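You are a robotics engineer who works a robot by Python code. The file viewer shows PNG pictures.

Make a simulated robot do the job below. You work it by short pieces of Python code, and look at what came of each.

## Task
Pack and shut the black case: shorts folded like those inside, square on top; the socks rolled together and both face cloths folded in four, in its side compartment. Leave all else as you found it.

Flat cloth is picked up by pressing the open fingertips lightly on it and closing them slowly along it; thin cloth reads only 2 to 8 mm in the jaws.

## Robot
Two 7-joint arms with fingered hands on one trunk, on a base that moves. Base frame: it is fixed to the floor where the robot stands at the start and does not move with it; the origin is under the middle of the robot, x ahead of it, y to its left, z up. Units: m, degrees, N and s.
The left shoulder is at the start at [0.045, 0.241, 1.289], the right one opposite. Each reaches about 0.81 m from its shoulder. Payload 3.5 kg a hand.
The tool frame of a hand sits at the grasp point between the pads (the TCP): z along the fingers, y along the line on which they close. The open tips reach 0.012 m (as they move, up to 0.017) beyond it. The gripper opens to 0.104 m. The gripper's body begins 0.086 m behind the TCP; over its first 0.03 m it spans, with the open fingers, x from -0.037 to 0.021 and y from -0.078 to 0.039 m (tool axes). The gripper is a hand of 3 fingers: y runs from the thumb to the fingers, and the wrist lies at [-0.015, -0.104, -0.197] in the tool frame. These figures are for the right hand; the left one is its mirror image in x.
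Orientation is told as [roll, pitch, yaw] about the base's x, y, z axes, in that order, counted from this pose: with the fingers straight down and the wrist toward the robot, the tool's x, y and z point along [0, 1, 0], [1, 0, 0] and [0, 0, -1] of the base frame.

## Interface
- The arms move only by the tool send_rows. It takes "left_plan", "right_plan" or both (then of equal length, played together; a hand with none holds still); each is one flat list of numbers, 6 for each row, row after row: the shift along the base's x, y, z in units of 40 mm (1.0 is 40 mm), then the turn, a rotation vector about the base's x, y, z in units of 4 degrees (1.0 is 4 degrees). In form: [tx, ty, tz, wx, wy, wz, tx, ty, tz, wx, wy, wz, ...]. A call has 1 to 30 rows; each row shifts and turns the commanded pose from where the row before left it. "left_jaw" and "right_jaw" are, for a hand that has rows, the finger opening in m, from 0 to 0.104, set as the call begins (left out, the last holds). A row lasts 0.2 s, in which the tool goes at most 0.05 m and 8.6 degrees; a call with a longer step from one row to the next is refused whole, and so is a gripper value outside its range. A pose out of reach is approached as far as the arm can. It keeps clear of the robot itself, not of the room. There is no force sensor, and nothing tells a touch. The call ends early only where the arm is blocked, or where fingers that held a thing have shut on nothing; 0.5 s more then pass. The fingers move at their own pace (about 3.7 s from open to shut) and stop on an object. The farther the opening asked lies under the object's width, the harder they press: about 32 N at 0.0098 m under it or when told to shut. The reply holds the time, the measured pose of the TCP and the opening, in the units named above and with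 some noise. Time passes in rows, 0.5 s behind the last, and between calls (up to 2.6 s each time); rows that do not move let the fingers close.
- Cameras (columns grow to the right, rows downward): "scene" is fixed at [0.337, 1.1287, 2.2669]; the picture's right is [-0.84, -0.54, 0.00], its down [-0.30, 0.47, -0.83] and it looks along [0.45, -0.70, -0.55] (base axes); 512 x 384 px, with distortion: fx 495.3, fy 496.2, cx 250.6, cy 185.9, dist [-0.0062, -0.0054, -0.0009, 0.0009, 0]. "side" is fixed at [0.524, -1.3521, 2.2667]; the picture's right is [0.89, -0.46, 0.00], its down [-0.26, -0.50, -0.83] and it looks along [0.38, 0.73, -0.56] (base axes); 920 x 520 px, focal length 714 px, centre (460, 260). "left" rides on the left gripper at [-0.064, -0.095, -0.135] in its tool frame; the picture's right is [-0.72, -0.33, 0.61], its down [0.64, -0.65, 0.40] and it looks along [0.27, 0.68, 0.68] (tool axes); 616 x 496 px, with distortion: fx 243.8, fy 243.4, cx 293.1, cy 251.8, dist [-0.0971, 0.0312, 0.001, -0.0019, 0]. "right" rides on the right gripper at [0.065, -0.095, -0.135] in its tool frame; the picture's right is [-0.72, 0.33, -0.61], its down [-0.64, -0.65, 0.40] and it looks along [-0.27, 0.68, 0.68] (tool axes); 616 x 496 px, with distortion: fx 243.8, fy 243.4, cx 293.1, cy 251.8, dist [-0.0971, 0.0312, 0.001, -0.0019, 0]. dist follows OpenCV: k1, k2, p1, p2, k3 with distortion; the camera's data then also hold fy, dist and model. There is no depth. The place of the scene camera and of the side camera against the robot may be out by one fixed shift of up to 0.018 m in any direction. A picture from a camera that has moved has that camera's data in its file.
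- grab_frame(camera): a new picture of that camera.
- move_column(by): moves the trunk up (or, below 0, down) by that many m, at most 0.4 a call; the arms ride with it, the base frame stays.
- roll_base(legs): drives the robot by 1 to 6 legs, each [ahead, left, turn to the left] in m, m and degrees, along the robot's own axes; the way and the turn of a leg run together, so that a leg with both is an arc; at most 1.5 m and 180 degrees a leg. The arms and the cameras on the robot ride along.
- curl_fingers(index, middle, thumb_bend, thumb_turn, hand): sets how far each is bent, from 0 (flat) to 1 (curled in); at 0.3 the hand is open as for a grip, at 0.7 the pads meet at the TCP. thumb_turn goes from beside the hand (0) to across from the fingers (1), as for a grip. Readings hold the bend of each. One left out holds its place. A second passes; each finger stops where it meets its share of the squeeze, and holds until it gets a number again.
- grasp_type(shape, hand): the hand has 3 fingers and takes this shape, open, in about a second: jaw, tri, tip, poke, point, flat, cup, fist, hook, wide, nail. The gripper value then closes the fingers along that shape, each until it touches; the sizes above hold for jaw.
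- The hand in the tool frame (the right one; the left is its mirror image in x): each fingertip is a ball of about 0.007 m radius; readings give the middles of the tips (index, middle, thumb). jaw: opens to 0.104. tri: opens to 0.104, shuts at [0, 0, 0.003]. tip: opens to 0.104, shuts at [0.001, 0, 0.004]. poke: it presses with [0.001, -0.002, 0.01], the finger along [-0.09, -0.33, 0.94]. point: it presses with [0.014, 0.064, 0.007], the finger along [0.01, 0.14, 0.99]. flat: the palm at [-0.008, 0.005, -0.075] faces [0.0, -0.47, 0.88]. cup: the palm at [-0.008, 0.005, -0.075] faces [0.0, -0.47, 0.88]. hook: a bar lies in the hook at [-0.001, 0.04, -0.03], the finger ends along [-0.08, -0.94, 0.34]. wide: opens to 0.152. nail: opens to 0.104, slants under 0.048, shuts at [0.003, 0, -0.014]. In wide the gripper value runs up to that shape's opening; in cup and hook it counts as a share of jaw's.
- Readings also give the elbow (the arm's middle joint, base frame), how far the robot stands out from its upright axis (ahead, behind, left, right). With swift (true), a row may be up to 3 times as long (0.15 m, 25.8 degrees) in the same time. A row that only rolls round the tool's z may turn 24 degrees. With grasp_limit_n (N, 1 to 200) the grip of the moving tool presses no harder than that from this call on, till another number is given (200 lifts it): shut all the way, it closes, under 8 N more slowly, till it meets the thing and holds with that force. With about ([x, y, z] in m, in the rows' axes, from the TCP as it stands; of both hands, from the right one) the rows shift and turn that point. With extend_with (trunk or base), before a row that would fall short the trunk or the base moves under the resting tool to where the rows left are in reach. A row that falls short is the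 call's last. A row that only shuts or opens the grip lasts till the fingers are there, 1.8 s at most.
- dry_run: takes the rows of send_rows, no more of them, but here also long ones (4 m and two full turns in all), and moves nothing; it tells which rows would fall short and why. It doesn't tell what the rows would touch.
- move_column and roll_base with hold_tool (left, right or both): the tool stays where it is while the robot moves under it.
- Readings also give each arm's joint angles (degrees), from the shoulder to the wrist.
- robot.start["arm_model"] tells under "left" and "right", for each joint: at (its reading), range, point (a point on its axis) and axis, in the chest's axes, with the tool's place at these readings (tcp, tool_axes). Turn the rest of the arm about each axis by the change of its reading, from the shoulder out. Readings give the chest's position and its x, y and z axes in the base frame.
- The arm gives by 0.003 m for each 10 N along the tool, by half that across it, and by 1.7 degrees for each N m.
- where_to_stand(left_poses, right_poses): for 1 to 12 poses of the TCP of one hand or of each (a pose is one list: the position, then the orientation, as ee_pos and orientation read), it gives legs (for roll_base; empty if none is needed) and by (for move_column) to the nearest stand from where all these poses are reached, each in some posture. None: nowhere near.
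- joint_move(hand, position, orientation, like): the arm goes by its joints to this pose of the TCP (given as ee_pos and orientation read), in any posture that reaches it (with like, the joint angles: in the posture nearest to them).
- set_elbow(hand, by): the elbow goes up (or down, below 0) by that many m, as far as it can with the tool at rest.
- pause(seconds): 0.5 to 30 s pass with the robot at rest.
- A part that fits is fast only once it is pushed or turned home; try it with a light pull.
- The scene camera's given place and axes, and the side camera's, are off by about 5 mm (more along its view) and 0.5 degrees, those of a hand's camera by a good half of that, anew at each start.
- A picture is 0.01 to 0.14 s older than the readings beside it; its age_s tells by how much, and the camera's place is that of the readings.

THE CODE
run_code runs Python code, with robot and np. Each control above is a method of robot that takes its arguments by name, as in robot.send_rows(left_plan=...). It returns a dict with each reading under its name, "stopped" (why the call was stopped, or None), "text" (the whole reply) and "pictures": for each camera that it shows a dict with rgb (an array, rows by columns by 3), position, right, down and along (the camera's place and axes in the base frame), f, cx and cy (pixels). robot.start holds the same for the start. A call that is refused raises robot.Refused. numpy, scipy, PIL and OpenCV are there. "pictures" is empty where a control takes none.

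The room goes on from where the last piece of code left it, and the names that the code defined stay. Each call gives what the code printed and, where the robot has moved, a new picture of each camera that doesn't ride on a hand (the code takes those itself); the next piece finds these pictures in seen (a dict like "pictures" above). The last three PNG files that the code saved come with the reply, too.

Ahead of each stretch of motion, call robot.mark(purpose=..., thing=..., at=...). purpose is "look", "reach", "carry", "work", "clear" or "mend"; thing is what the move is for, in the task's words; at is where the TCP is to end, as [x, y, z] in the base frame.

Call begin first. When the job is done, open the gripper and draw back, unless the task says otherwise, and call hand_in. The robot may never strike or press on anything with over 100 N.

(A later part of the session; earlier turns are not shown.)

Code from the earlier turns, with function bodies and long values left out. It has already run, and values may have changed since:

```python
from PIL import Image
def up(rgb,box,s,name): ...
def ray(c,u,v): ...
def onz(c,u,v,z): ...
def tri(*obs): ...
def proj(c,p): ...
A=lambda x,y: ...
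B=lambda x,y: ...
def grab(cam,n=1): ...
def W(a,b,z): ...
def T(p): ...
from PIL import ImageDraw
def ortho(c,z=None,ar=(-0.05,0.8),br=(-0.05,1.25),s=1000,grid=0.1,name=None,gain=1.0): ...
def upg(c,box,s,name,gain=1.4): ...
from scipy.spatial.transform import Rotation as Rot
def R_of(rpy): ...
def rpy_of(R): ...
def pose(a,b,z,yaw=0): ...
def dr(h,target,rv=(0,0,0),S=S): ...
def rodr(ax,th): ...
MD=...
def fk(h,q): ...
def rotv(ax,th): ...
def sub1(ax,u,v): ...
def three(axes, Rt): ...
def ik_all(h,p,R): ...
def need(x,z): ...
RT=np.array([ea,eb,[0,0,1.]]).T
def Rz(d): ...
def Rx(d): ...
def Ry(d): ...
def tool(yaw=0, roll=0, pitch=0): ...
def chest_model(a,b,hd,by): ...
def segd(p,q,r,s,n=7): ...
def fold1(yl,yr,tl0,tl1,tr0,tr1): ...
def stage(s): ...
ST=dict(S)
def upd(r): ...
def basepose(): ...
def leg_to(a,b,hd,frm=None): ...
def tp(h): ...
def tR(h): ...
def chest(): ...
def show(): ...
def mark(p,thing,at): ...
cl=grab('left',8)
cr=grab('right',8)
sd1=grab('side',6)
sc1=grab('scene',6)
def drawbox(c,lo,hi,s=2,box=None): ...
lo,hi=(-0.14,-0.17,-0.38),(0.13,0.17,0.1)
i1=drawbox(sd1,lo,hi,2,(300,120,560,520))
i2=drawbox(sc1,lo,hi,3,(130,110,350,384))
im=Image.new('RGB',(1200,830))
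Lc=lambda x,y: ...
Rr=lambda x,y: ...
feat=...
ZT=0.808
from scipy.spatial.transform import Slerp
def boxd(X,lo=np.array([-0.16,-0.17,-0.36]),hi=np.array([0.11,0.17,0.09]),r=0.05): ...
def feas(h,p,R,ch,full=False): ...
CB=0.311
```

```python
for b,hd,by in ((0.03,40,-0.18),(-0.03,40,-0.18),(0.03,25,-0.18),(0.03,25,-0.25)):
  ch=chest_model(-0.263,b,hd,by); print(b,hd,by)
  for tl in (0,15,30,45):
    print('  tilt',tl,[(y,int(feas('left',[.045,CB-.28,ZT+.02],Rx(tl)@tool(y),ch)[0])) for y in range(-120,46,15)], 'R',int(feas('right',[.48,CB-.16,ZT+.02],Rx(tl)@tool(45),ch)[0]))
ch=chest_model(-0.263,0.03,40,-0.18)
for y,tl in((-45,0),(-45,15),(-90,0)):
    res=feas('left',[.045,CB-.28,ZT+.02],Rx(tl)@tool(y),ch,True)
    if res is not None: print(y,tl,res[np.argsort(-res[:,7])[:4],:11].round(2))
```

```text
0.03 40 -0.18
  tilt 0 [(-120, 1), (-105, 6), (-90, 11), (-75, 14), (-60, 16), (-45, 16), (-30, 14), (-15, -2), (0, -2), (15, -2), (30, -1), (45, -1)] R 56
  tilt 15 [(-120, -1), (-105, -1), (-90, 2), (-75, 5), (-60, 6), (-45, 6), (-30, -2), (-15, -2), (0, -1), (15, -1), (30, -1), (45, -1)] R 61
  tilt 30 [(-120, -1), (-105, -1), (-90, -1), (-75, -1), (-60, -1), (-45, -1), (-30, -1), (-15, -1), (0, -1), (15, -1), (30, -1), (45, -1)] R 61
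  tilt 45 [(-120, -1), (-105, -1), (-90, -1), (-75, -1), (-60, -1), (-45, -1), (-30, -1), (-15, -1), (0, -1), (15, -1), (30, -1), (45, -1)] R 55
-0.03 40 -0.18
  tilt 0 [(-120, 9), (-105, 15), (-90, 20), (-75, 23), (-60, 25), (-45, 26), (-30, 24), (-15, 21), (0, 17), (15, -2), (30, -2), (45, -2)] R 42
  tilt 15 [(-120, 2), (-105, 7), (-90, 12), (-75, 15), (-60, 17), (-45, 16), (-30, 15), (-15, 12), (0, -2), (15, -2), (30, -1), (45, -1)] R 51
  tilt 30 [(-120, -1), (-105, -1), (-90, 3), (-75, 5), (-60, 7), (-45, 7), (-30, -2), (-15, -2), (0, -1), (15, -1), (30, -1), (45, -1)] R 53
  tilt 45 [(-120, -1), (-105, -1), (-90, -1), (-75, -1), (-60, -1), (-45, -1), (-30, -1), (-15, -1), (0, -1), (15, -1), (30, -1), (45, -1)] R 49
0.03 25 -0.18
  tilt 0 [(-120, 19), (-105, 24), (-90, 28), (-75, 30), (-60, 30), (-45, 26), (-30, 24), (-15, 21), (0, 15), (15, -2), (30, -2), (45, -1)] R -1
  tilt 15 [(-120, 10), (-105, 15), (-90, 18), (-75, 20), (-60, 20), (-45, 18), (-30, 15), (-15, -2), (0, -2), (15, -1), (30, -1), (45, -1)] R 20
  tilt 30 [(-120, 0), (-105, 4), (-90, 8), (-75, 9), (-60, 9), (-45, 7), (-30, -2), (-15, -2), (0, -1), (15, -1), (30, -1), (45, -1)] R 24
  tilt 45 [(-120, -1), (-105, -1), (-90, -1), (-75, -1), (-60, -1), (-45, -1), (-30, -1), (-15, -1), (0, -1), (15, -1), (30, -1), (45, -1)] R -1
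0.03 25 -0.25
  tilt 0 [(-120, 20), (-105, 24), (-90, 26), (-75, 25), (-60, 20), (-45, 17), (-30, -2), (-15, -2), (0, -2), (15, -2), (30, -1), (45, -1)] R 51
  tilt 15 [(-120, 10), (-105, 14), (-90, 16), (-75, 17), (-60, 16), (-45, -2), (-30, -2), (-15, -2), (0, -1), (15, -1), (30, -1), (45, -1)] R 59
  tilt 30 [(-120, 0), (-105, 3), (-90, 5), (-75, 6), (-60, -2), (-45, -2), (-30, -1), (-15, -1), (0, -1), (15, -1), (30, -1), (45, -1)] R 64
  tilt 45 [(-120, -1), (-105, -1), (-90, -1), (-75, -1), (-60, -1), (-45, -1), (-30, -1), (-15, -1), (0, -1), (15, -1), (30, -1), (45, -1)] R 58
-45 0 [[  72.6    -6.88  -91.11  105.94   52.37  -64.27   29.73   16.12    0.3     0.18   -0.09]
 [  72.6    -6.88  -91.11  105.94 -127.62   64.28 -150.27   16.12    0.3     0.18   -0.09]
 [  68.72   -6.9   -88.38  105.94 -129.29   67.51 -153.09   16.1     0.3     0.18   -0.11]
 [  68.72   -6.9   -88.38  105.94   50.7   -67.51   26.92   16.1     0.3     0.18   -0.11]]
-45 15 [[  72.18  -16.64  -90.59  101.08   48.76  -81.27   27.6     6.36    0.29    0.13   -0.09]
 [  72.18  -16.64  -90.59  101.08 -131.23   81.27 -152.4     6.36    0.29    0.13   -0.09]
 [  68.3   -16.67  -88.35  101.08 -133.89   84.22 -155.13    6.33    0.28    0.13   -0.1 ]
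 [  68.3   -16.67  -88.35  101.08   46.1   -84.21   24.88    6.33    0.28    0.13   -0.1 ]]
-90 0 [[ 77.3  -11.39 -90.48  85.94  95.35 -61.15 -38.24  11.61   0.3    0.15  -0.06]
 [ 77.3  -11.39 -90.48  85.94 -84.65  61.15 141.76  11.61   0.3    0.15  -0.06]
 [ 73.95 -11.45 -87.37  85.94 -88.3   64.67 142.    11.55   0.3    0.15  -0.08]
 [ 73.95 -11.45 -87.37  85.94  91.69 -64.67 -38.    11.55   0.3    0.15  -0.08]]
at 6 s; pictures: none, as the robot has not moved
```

```python
from scipy.interpolate import PchipInterpolator
CMD={}
def sync(hs=('left','right')):
    for h in hs: CMD[h]=(tp(h),tR(h))
def dense(h,wps,start=None,smooth=True):
    # wps: list of (p,R or None) in table frame -> functions of waypoint index
    p0,Rp=CMD[h] if start is None else start; ps=[np.array(p0)];Rs=[Rp]
    for w in wps:
        p,R=w; ps.append(np.array(ps[-1] if p is None else p,float)); Rs.append(Rs[-1] if R is None else R)
    return np.array(ps),Rot.from_matrix(np.array(Rs))
def plan(L=None,R=None,v=0.035,w=6.0,n=None,smooth=True,ease=True,start=None):
    hs={h:dense(h,x,None if start is None else start[h]) for h,x in(('left',L),('right',R)) if x is not None}
    k=len(next(iter(hs.values()))[0]); assert all(len(x[0])==k for x in hs.values())
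    vv=np.broadcast_to(v,(k-1,))
    seg=np.max([np.maximum(np.linalg.norm(np.diff(p,axis=0),axis=1)/vv,np.degrees((r[1:]*r[:-1].inv()).magnitude())/w) for p,r in hs.values()],0)
    t=np.concatenate([[0],np.cumsum(np.maximum(seg,0.3))])
    N=n or int(np.ceil(t[-1]*(1.2 if ease else 1)))
    while True:
        u=np.linspace(0,1,N+1)
        if ease and N>2:
            sp=np.minimum(1,np.minimum(np.arange(N)+1,N-np.arange(N))/2.5); u=np.concatenate([[0],np.cumsum(sp)])/sp.sum()
        ts=np.clip(u*t[-1],0,t[-1]); out={}
        for h,(p,r) in hs.items():
            pp=PchipInterpolator(t,p,axis=0)(ts) if smooth else np.stack([np.interp(ts,t,p[:,i]) for i in range(3)],1)
            out[h]=(pp,Slerp(t,r)(ts))
        if all(np.linalg.norm(np.diff(p,axis=0),axis=1).max()<0.049 and np.degrees((r[1:]*r[:-1].inv()).magnitude()).max()<8.4 for p,r in out.values()): return out
        N+=1
def rows_of(tr):
    p,r=tr; d=np.diff(p,axis=0)@RT.T/0.04; rv=np.degrees((r[1:]*r[:-1].inv()).as_rotvec())@RT.T/4
    return np.concatenate([d,rv],1)
def dry(pl):
    kw={}
    for h,tr in pl.items():
        p,r=tr; idx=np.unique(np.linspace(0,len(p)-1,min(len(p),31)).round().astype(int)); kw[h+'_plan']=[float(x) for x in rows_of((p[idx],r[idx])).ravel()]
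    t=robot.dry_run(**kw)['text']; t='\n'.join(l for l in t.split('\n') if 'fingertips' not in l); return t
def run(pl,lj=None,rj=None,hold=0,check=True,**extra):
    if check:
        t=dry(pl)
        if 'short' in t: print('NOT RUN:',t); raise RuntimeError('reach')
    rows={h:np.concatenate([rows_of(tr),np.zeros((hold,6))]) for h,tr in pl.items()}; N=len(next(iter(rows.values())))
    for i in range(0,N,30):
        kw={h+'_plan':[float(x) for x in rw[i:i+30].ravel()] for h,rw in rows.items()}
        if i==0:
            if lj is not None: kw['left_jaw']=lj
            if rj is not None: kw['right_jaw']=rj
            kw.update(extra)
        r=upd(robot.send_rows(**kw))
        if r.get('stopped'): sync(list(pl)); return r
    for h,(p,rr) in pl.items(): CMD[h]=(p[-1].copy(),rr[-1].as_matrix())
    return r
def go(L=None,R=None,lj=None,rj=None,hold=0,v=0.035,w=6.0,n=None,smooth=True,ease=True,**extra):
    return run(plan(L,R,v,w,n,smooth,ease),lj,rj,hold,**extra)
def tips(h): return tp(h)+np.array(ST[h+'_fingertips'])@tR(h).T
def err():
    for h in('left','right'): print(h,'meas-cmd mm',((tp(h)-CMD[h][0])*1000).round(1),'rot',np.degrees(Rot.from_matrix(tR(h)@CMD[h][1].T).as_rotvec()).round(1),'open',ST[h+'_opening'],'bend',ST[h+'_bend'],'tips',tips(h).round(4).tolist())
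r=upd(robot.move_column(by=-0.17)); show(); sync()
pl=plan([((0.05,0.60,0.92),tool(-50))],[((0.465,0.475,0.92),tool(45))]); print(len(pl['left'][0]),dry(pl))
```

```text
t 8.8 base [-0.263  0.307 40.308] chest [-0.2073  0.3537  1.1214] pitch 11.8 travel [-0.214, 0.54]
left [-0.0379  0.7446  1.2111] rpy [ 0.2  0.1 40. ] open 0.1036 bend [0.3, 0.3, 0.3, 0.97] q [125.7, 40.4, -57.7, 107.3, 87.1, -115.7, 63.4] elbow [-0.2931  0.8267  1.231 ]
right [0.1881 0.4437 1.1238] rpy [-0.3  0.  40.1] open 0.1036 bend [0.3, 0.3, 0.3, 0.97] q [113.1, 45.6, -55.5, 126.0, -96.0, 112.9, -106.4] elbow [0.2589 0.172  1.178 ]
20 every row is in reach
at 9 s; pictures: scene, side
```

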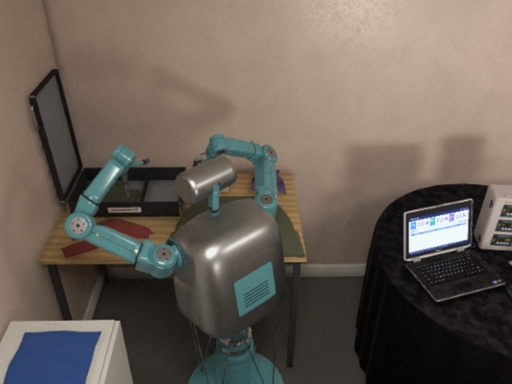

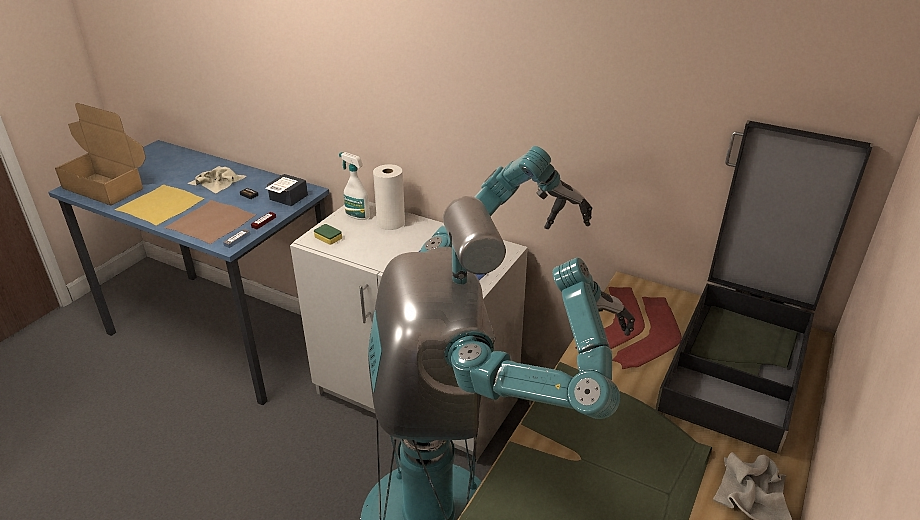

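```python
V={'l0':cl,'r0':cr,'l1':grab('left',6),'r1':grab('right',6)}
def chest_model(a,b,hd,by):
    pit=4+max(0,-by-0.07)*78
    Rch=Rz(hd)@Ry(pit); return np.array([a,b,1.2903+by])+Rz(hd)@np.array([0.36*np.sin(np.radians(pit)),0,0]),Rch
pl=plan([((0.056,0.592,0.875),tool(-50))],[((0.462,0.472,0.875),tool(45))])
run(pl,lj=0.05,rj=0.05); show(); err()
V['l2']=grab('left',6);V['r2']=grab('right',6)
upg(V['l2'],(0,0,616,496),2,'a.png',1.2); upg(V['r2'],(0,0,616,496),2,'b.png',1.2)
```

```text
t 13.1 base [-0.263  0.307 40.308] chest [-0.2066  0.3543  1.1196] pitch 11.9 travel [-0.214, 0.54]
left [0.0563 0.5929 0.8744] rpy [ -0.4   0.1 -50. ] open 0.0502 bend [0.51, 0.51, 0.52, 1.0] q [83.3, 32.5, -76.3, 111.3, 86.3, -63.1, -15.6] elbow [-0.2381  0.8233  1.036 ]
right [0.4616 0.4732 0.8742] rpy [ 0.3  0.  44.6] open 0.0498 bend [0.51, 0.51, 0.5, 1.0] q [86.7, 51.7, -74.4, 79.2, -114.7, 57.5, -154.2] elbow [0.2595 0.1454 1.068 ]
left meas-cmd mm [ 0.3  0.9 -0.6] rot [-0.2  0.4  0. ] open 0.0502 bend [0.51, 0.51, 0.52, 1.0] tips [[0.0731, 0.5641, 0.87], [0.0855, 0.5751, 0.8712], [0.0348, 0.6178, 0.8716]]
right meas-cmd mm [-0.4  1.2 -0.8] rot [ 0.2  0.2 -0.4] open 0.0498 bend [0.51, 0.51, 0.5, 1.0] tips [[0.48, 0.4997, 0.8699], [0.4912, 0.4877, 0.8706], [0.4383, 0.4491, 0.8721]]
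at 13 s; pictures: scene, side, a.png, b.png
```

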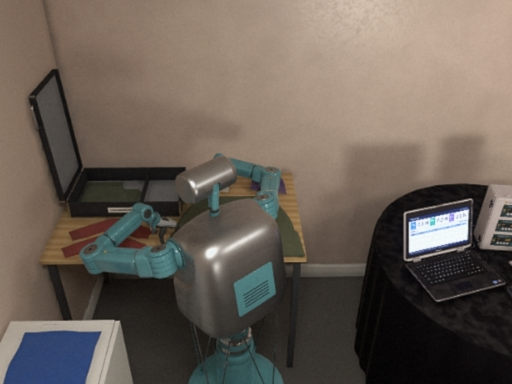

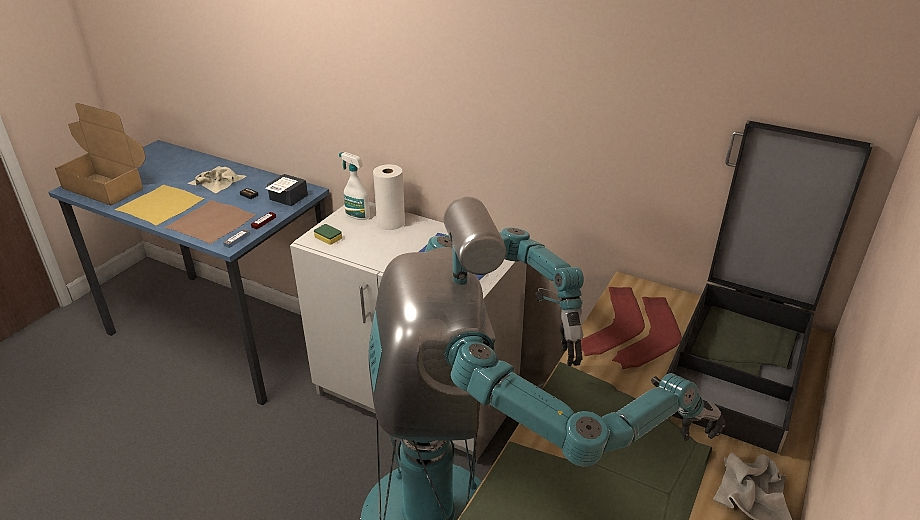

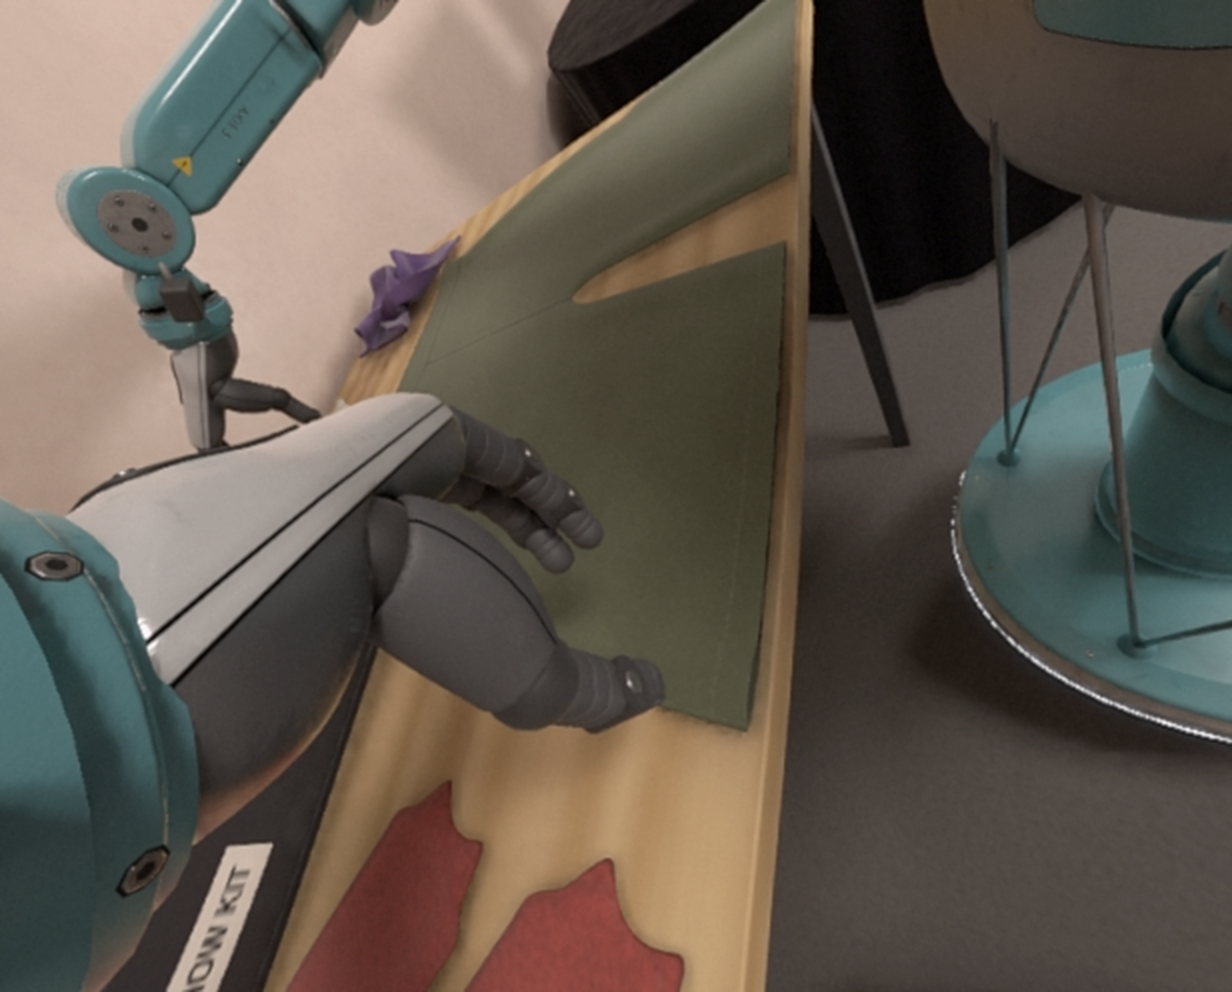

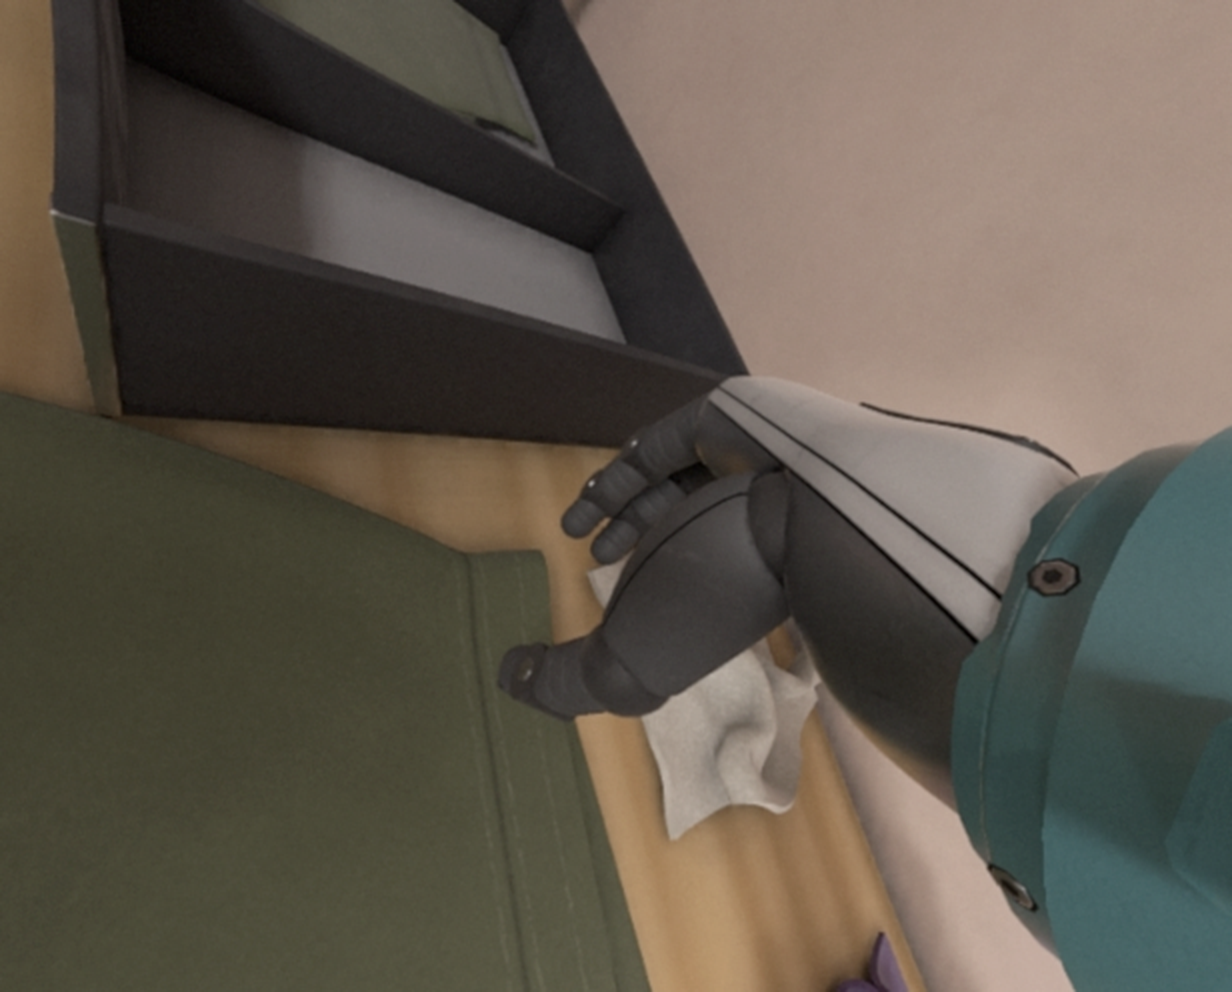

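```python
def F(k,x,y): return (V[k],x/2-.25,y/2-.25)
feat={'sock1 toe':(F('l2',610,858),F('l0',928,631),F('r0',141,517)),'sock1 toe b':(F('l2',684,957),F('l0',909,662),F('r0',89,502)),'sock2 toe':(F('l2',449,780),F('l0',925,541),F('r0',268,506)),
'hem':(F('l2',747,731),F('l0',996,685),F('r0',73,584)),'crotch':(F('l2',571,298),F('r0',357,832)),'hem in':(F('l2',785,241),F('r0',98,919)),
'waist':(F('r2',543,549),F('l0',1074,318),F('r0',521,599)),'band':(F('r2',467,552),F('l0',1074,346),F('r0',497,603)),'case top FR':(F('r2',52,212),F('l0',1021,404),F('r0',420,551)),'div top back':(F('r2',622,208),F('l0',843,287),F('r0',547,422))}
for k,o in feat.items():
    p,e=tri(*o); print(k,T(p),e)
for h,k in(('left','l2'),('right','r2')):
    print(h,(proj(V[k],np.array([W(*x) for x in tips(h)]))+.25)*2)
ortho(V['l2'],ar=(-0.05,0.55),br=(-0.05,0.85),s=1400,grid=0.05,name='a.png',gain=1.3);ortho(V['r2'],ar=(0.25,0.75),br=(0.25,0.85),s=2000,grid=0.05,name='b.png',gain=1.3)
ortho(V['r1'],name='c.png',gain=1.3,br=(-0.05,0.9),s=1300)
```

```text
sock1 toe [0.077  0.6914 0.8073] [0.0023, 0.0018, 0.0016]
sock1 toe b [0.0383 0.7123 0.8056] [0.0032, 0.0014, 0.0022]
sock2 toe [0.1967 0.6928 0.8047] [0.0018, 0.0008, 0.0014]
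hem [0.022  0.6271 0.8142] [0.0009, 0.0005, 0.0005]
crotch [0.2131 0.3133 0.8053] [0.0011, 0.0011]
hem in [0.0239 0.349  0.8066] [0.0022, 0.0022]
waist [0.498  0.5076 0.8189] [0.0011, 0.0015, 0.0025]
band [0.4604 0.512  0.8108] [0.0013, 0.0008, 0.0021]
case top FR [0.3305 0.5819 0.8904] [0.0018, 0.0019, 0.0021]
div top back [0.639  0.7868 0.8593] [0.0031, 0.0011, 0.0036]
left [[589.7655 530.3884]
 [559.0942 555.3117]
 [643.5729 681.597 ]]
right [[581.4775 530.2093]
 [611.2008 555.0586]
 [532.1977 682.7361]]
at 13 s; pictures: a.png, b.png, c.png
```

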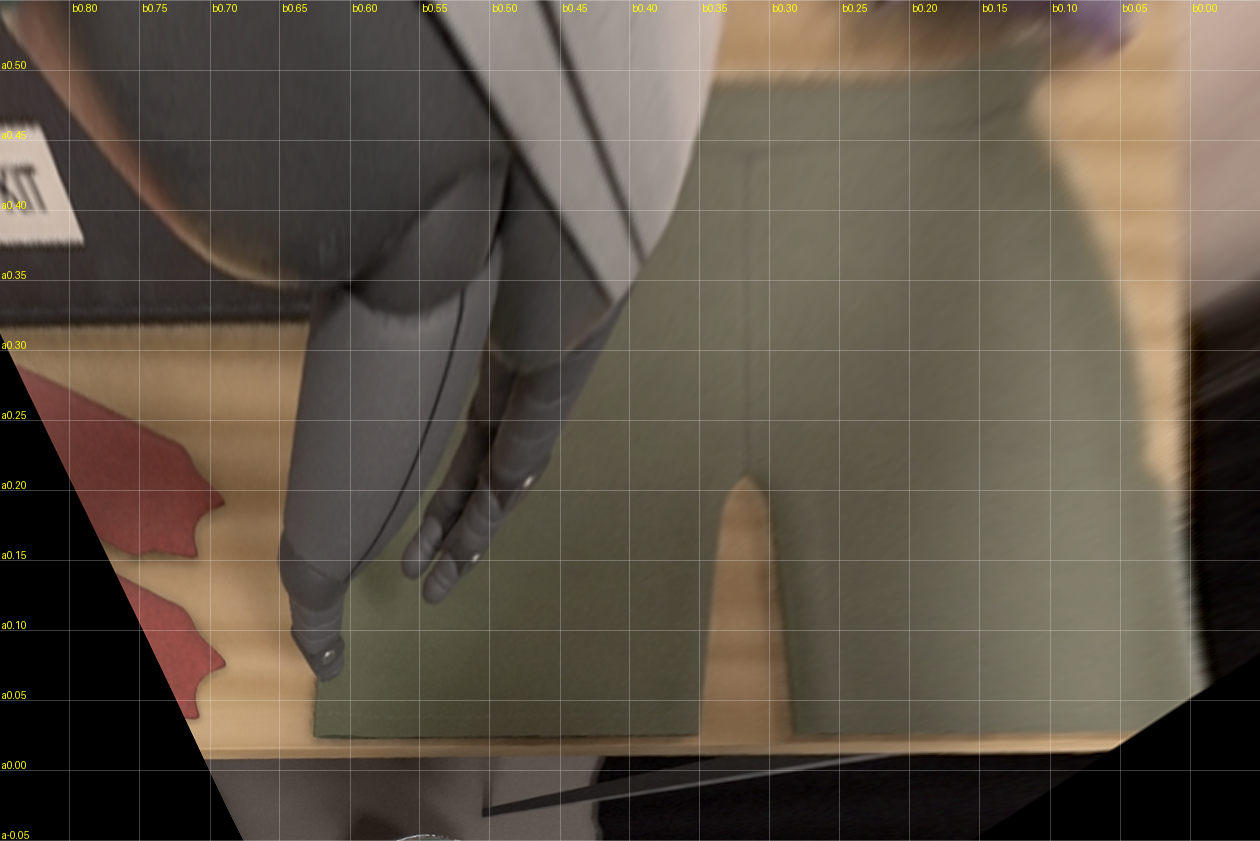

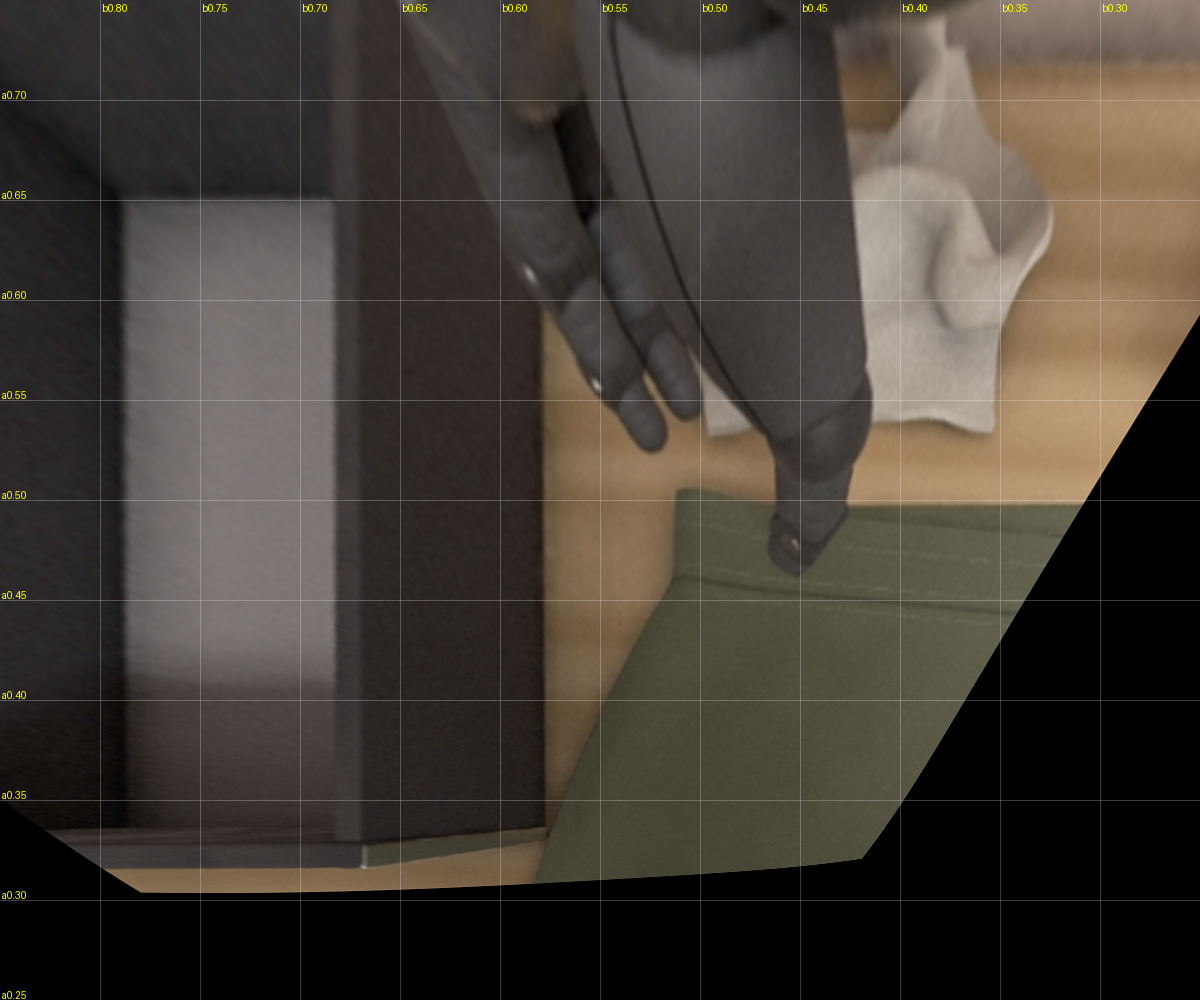

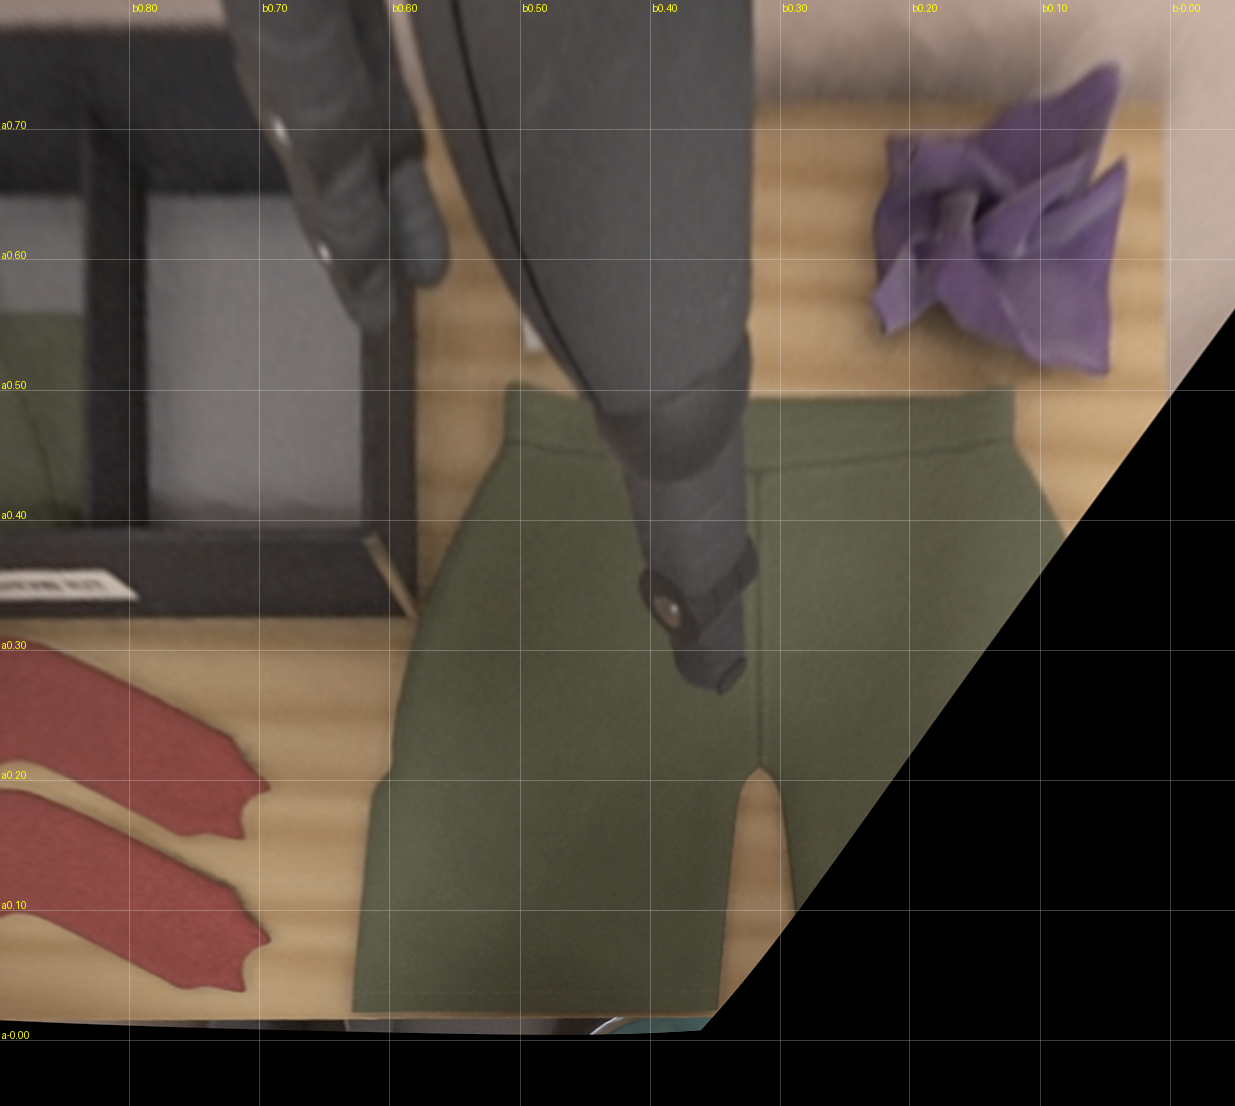

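```python
def raw(): 
    for h in('left','right'): print('   ',h,ST[h+'_fingertips'],ST[h+'_bend'])
RL=tool(-50,0,-1.3); RR=tool(45,0,-1.3)
mark('reach','shorts',(0.058,0.588,0.815))
go([((0.058,0.588,0.83),RL),((0.058,0.588,0.817),RL)],[((0.453,0.468,0.83),RR),((0.453,0.468,0.817),RR)],v=[0.02,0.005]); err(); raw()
V['l3']=grab('left',4);V['r3']=grab('right',4)
def pair(name='a.png',kl=None,kr=None,box=(193,180,443,420),s=2.6,gain=1.5,n=4):
    a=grab('left',n) if kl is None else kl; b=grab('right',n) if kr is None else kr
    w=int((box[2]-box[0])*s); hh=int((box[3]-box[1])*s); im=Image.new('RGB',(2*w,hh))
    for i,c in enumerate((a,b)):
        x=np.clip(255*(c['rgb']/255.)**(1/gain),0,255).astype(np.uint8); bx=box if i==0 else (586-box[2],box[1],586-box[0],box[3])
        im.paste(Image.fromarray(x).crop(bx).resize((w,hh),Image.LANCZOS),(i*w,0))
    im.save(name); return a,b
_=pair('a.png',V['l3'],V['r3'])
```

```text
left meas-cmd mm [ 1.   1.2 -0.7] rot [-0.1  0.2  0. ] open 0.0502 bend [0.51, 0.51, 0.52, 1.0] tips [[0.0759, 0.5603, 0.8126], [0.0883, 0.5714, 0.8138], [0.0376, 0.6141, 0.8127]]
right meas-cmd mm [-0.1  0.4 -0.7] rot [-0.1  0.4  0.1] open 0.0498 bend [0.51, 0.51, 0.5, 1.0] tips [[0.4711, 0.4951, 0.8126], [0.4825, 0.4833, 0.8133], [0.4298, 0.4442, 0.8136]]
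    left [[-0.0056, 0.0329, 0.0044], [0.011, 0.0324, 0.0031], [-0.0004, -0.0329, 0.0029]] [0.51, 0.51, 0.52, 1.0]
    right [[0.0059, 0.0317, 0.0043], [-0.0105, 0.0313, 0.0035], [-0.0008, -0.0335, 0.0021]] [0.51, 0.51, 0.5, 1.0]
at 15 s; pictures: scene, side, a.png
```

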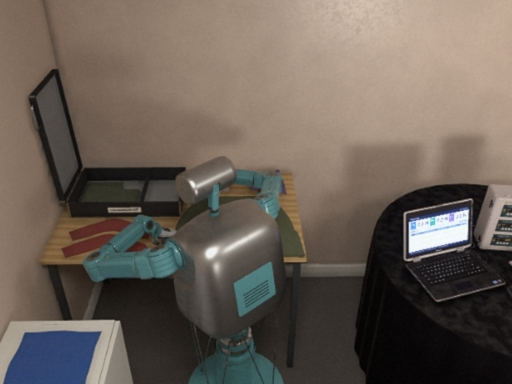

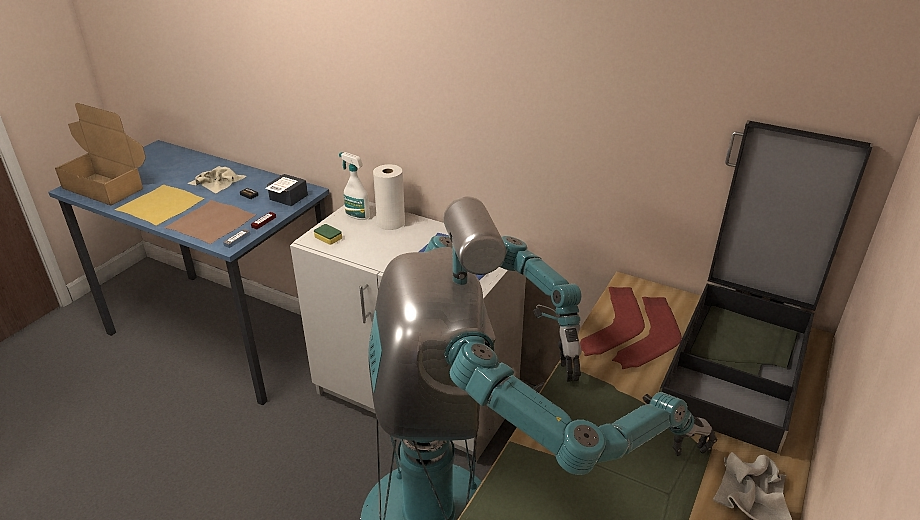

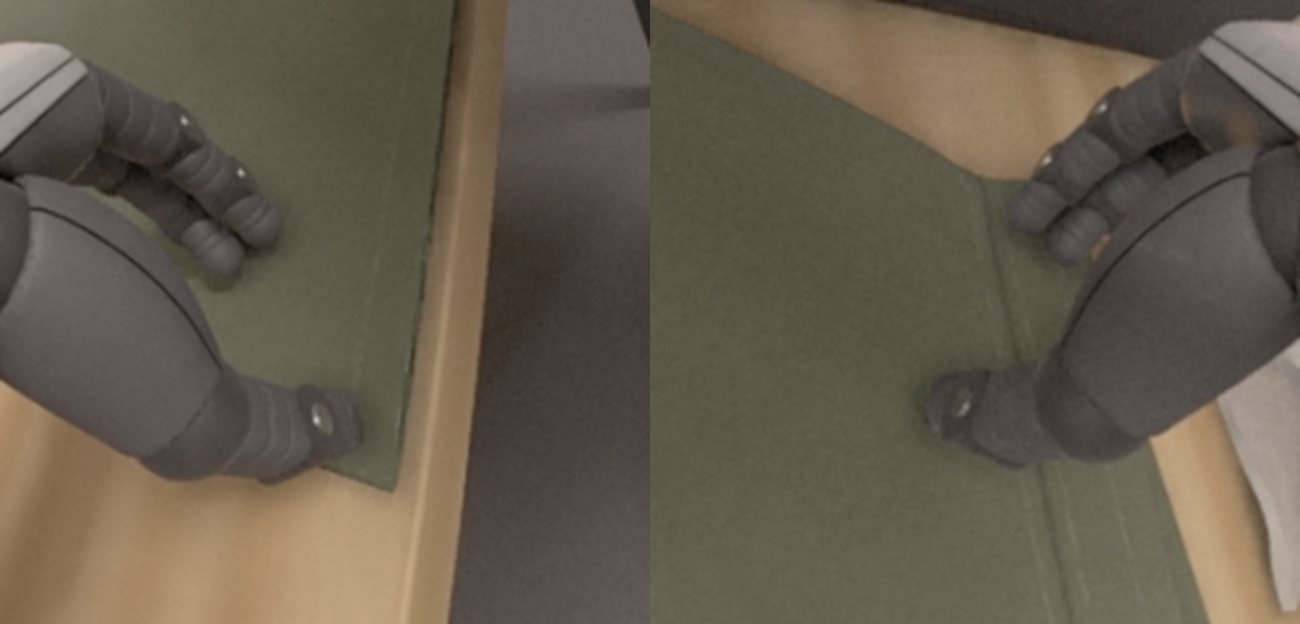

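```python
done={'left':False,'right':False}
for i in range(8):
    kw={}
    for h,k in(('left','L'),('right','R')):
        if not done[h]: kw[k]=[(CMD[h][0]-[0,0,0.002],None)]
    if not kw: break
    go(**kw,n=1,check=False)
    for h in done:
        e=(tp(h)-CMD[h][0])*1000; print(h,round(CMD[h][0][2],4),e.round(1),np.degrees(Rot.from_matrix(tR(h)@CMD[h][1].T).as_rotvec()).round(1),ST[h+'_fingertips'])
        if e[2]>0.3: done[h]=True
err(); _=pair()
```

```text
left 0.815 [ 1.   1.2 -0.6] [-0.1  0.2  0. ] [[-0.0056, 0.0329, 0.0044], [0.011, 0.0324, 0.0031], [-0.0004, -0.0329, 0.0029]]
right 0.815 [-0.1  0.5 -0.4] [-0.1  0.4  0.1] [[0.0059, 0.0317, 0.0043], [-0.0105, 0.0313, 0.0035], [-0.0008, -0.0335, 0.0021]]
left 0.813 [0.9 1.2 0.2] [0.1 0.2 0. ] [[-0.0056, 0.0329, 0.0044], [0.011, 0.0324, 0.0031], [-0.0004, -0.0329, 0.0029]]
right 0.813 [0.1 0.7 0.8] [-0.   0.3  0.1] [[0.0059, 0.0317, 0.0043], [-0.0105, 0.0313, 0.0035], [-0.0008, -0.0335, 0.0021]]
left 0.811 [0.9 0.8 2.2] [0.1 0.2 0.1] [[-0.0056, 0.0329, 0.0044], [0.0113, 0.0318, 0.0036], [-0.0004, -0.0329, 0.0029]]
right 0.813 [-0.1  0.7  1.4] [-0.   0.3  0. ] [[0.0059, 0.0317, 0.0043], [-0.0115, 0.0319, 0.0042], [0.0001, -0.0316, 0.0027]]
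left meas-cmd mm [0.9 0.8 2.2] rot [0.1 0.2 0.1] open 0.0508 bend [0.51, 0.51, 0.5, 1.0] tips [[0.0759, 0.56, 0.8094], [0.0881, 0.5717, 0.8102], [0.0374, 0.6137, 0.8097]]
right meas-cmd mm [-0.1  0.7  1.4] rot [-0.   0.3  0. ] open 0.0495 bend [0.51, 0.51, 0.53, 1.0] tips [[0.4712, 0.4953, 0.8107], [0.4836, 0.4832, 0.8108], [0.4305, 0.4464, 0.8111]]
at 16 s; pictures: scene, side, a.png
```

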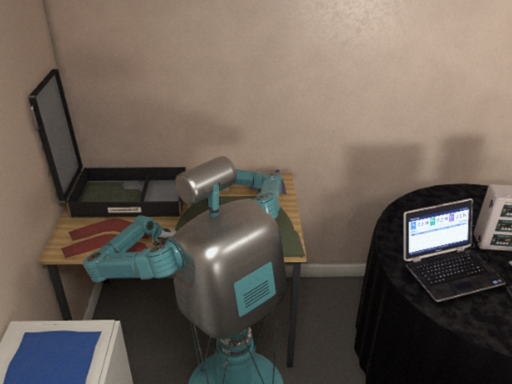

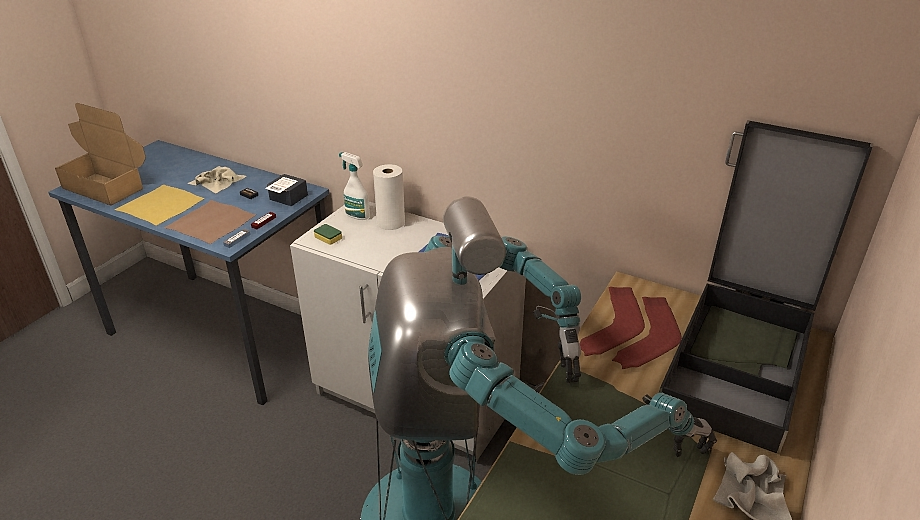

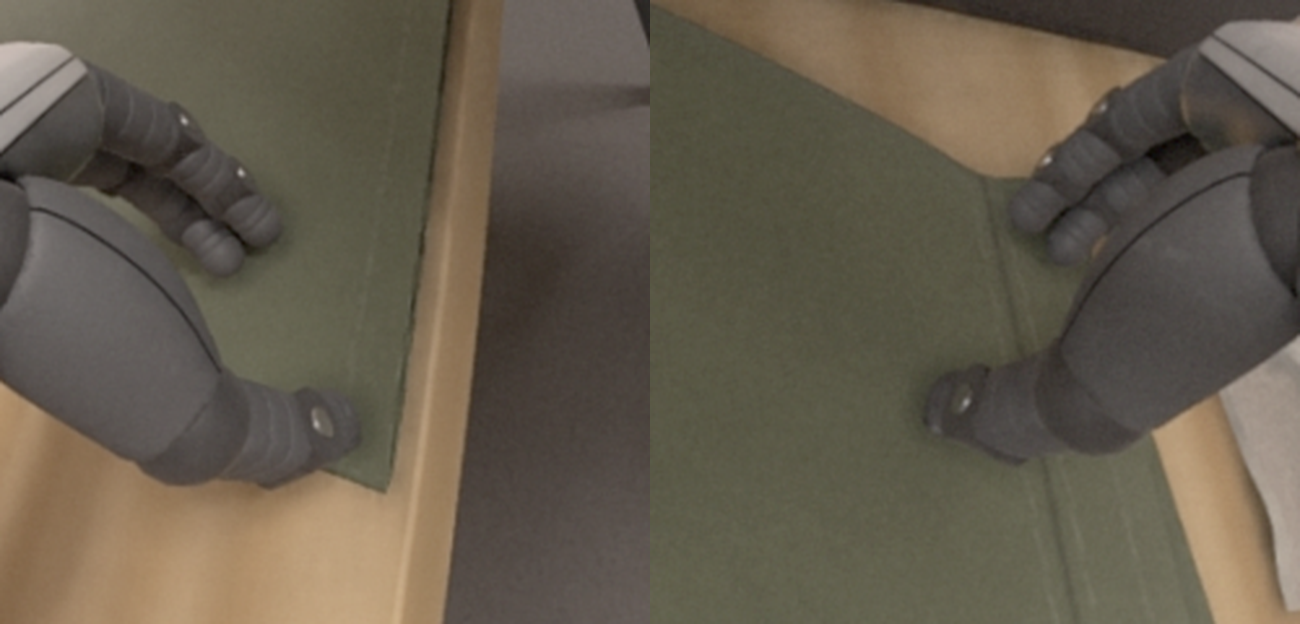

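```python
yl=CMD['left'][1][:,1].copy(); yr=CMD['right'][1][:,1].copy(); yl[2]=0; yr[2]=0
pL=CMD['left'][0]+0.02*yl; pL[2]=0.812; pR=CMD['right'][0]-0.02*yr; pR[2]=0.8128
go([(pL,None)],[(pR,None)],n=9,ease=False,lj=0.0,rj=0.0,hold=3); err(); raw(); _=pair()
sd2=grab('side',4); upg(sd2,(520,320,760,500),5,'b.png',1.5)
```

```text
left meas-cmd mm [0.6 1.  1.6] rot [0.1 0.1 0.1] open 0.0 bend [0.7, 0.71, 0.69, 1.0] tips [[0.0676, 0.5672, 0.8096], [0.0803, 0.5781, 0.8098], [0.0646, 0.5823, 0.8093]]
right meas-cmd mm [-0.3  1.3  2.2] rot [0.1 0.2 0.1] open 0.0 bend [0.69, 0.7, 0.7, 1.0] tips [[0.4372, 0.4623, 0.8107], [0.448, 0.4512, 0.8098], [0.4313, 0.4476, 0.8113]]
    left [[-0.0071, 0.0024, 0.0041], [0.0096, 0.0022, 0.0038], [0.0003, -0.0111, 0.0041]] [0.7, 0.71, 0.69, 1.0]
    right [[0.006, 0.0039, 0.0044], [-0.0095, 0.0037, 0.0052], [-0.0002, -0.0106, 0.0035]] [0.69, 0.7, 0.7, 1.0]
at 19 s; pictures: scene, side, a.png, b.png
```

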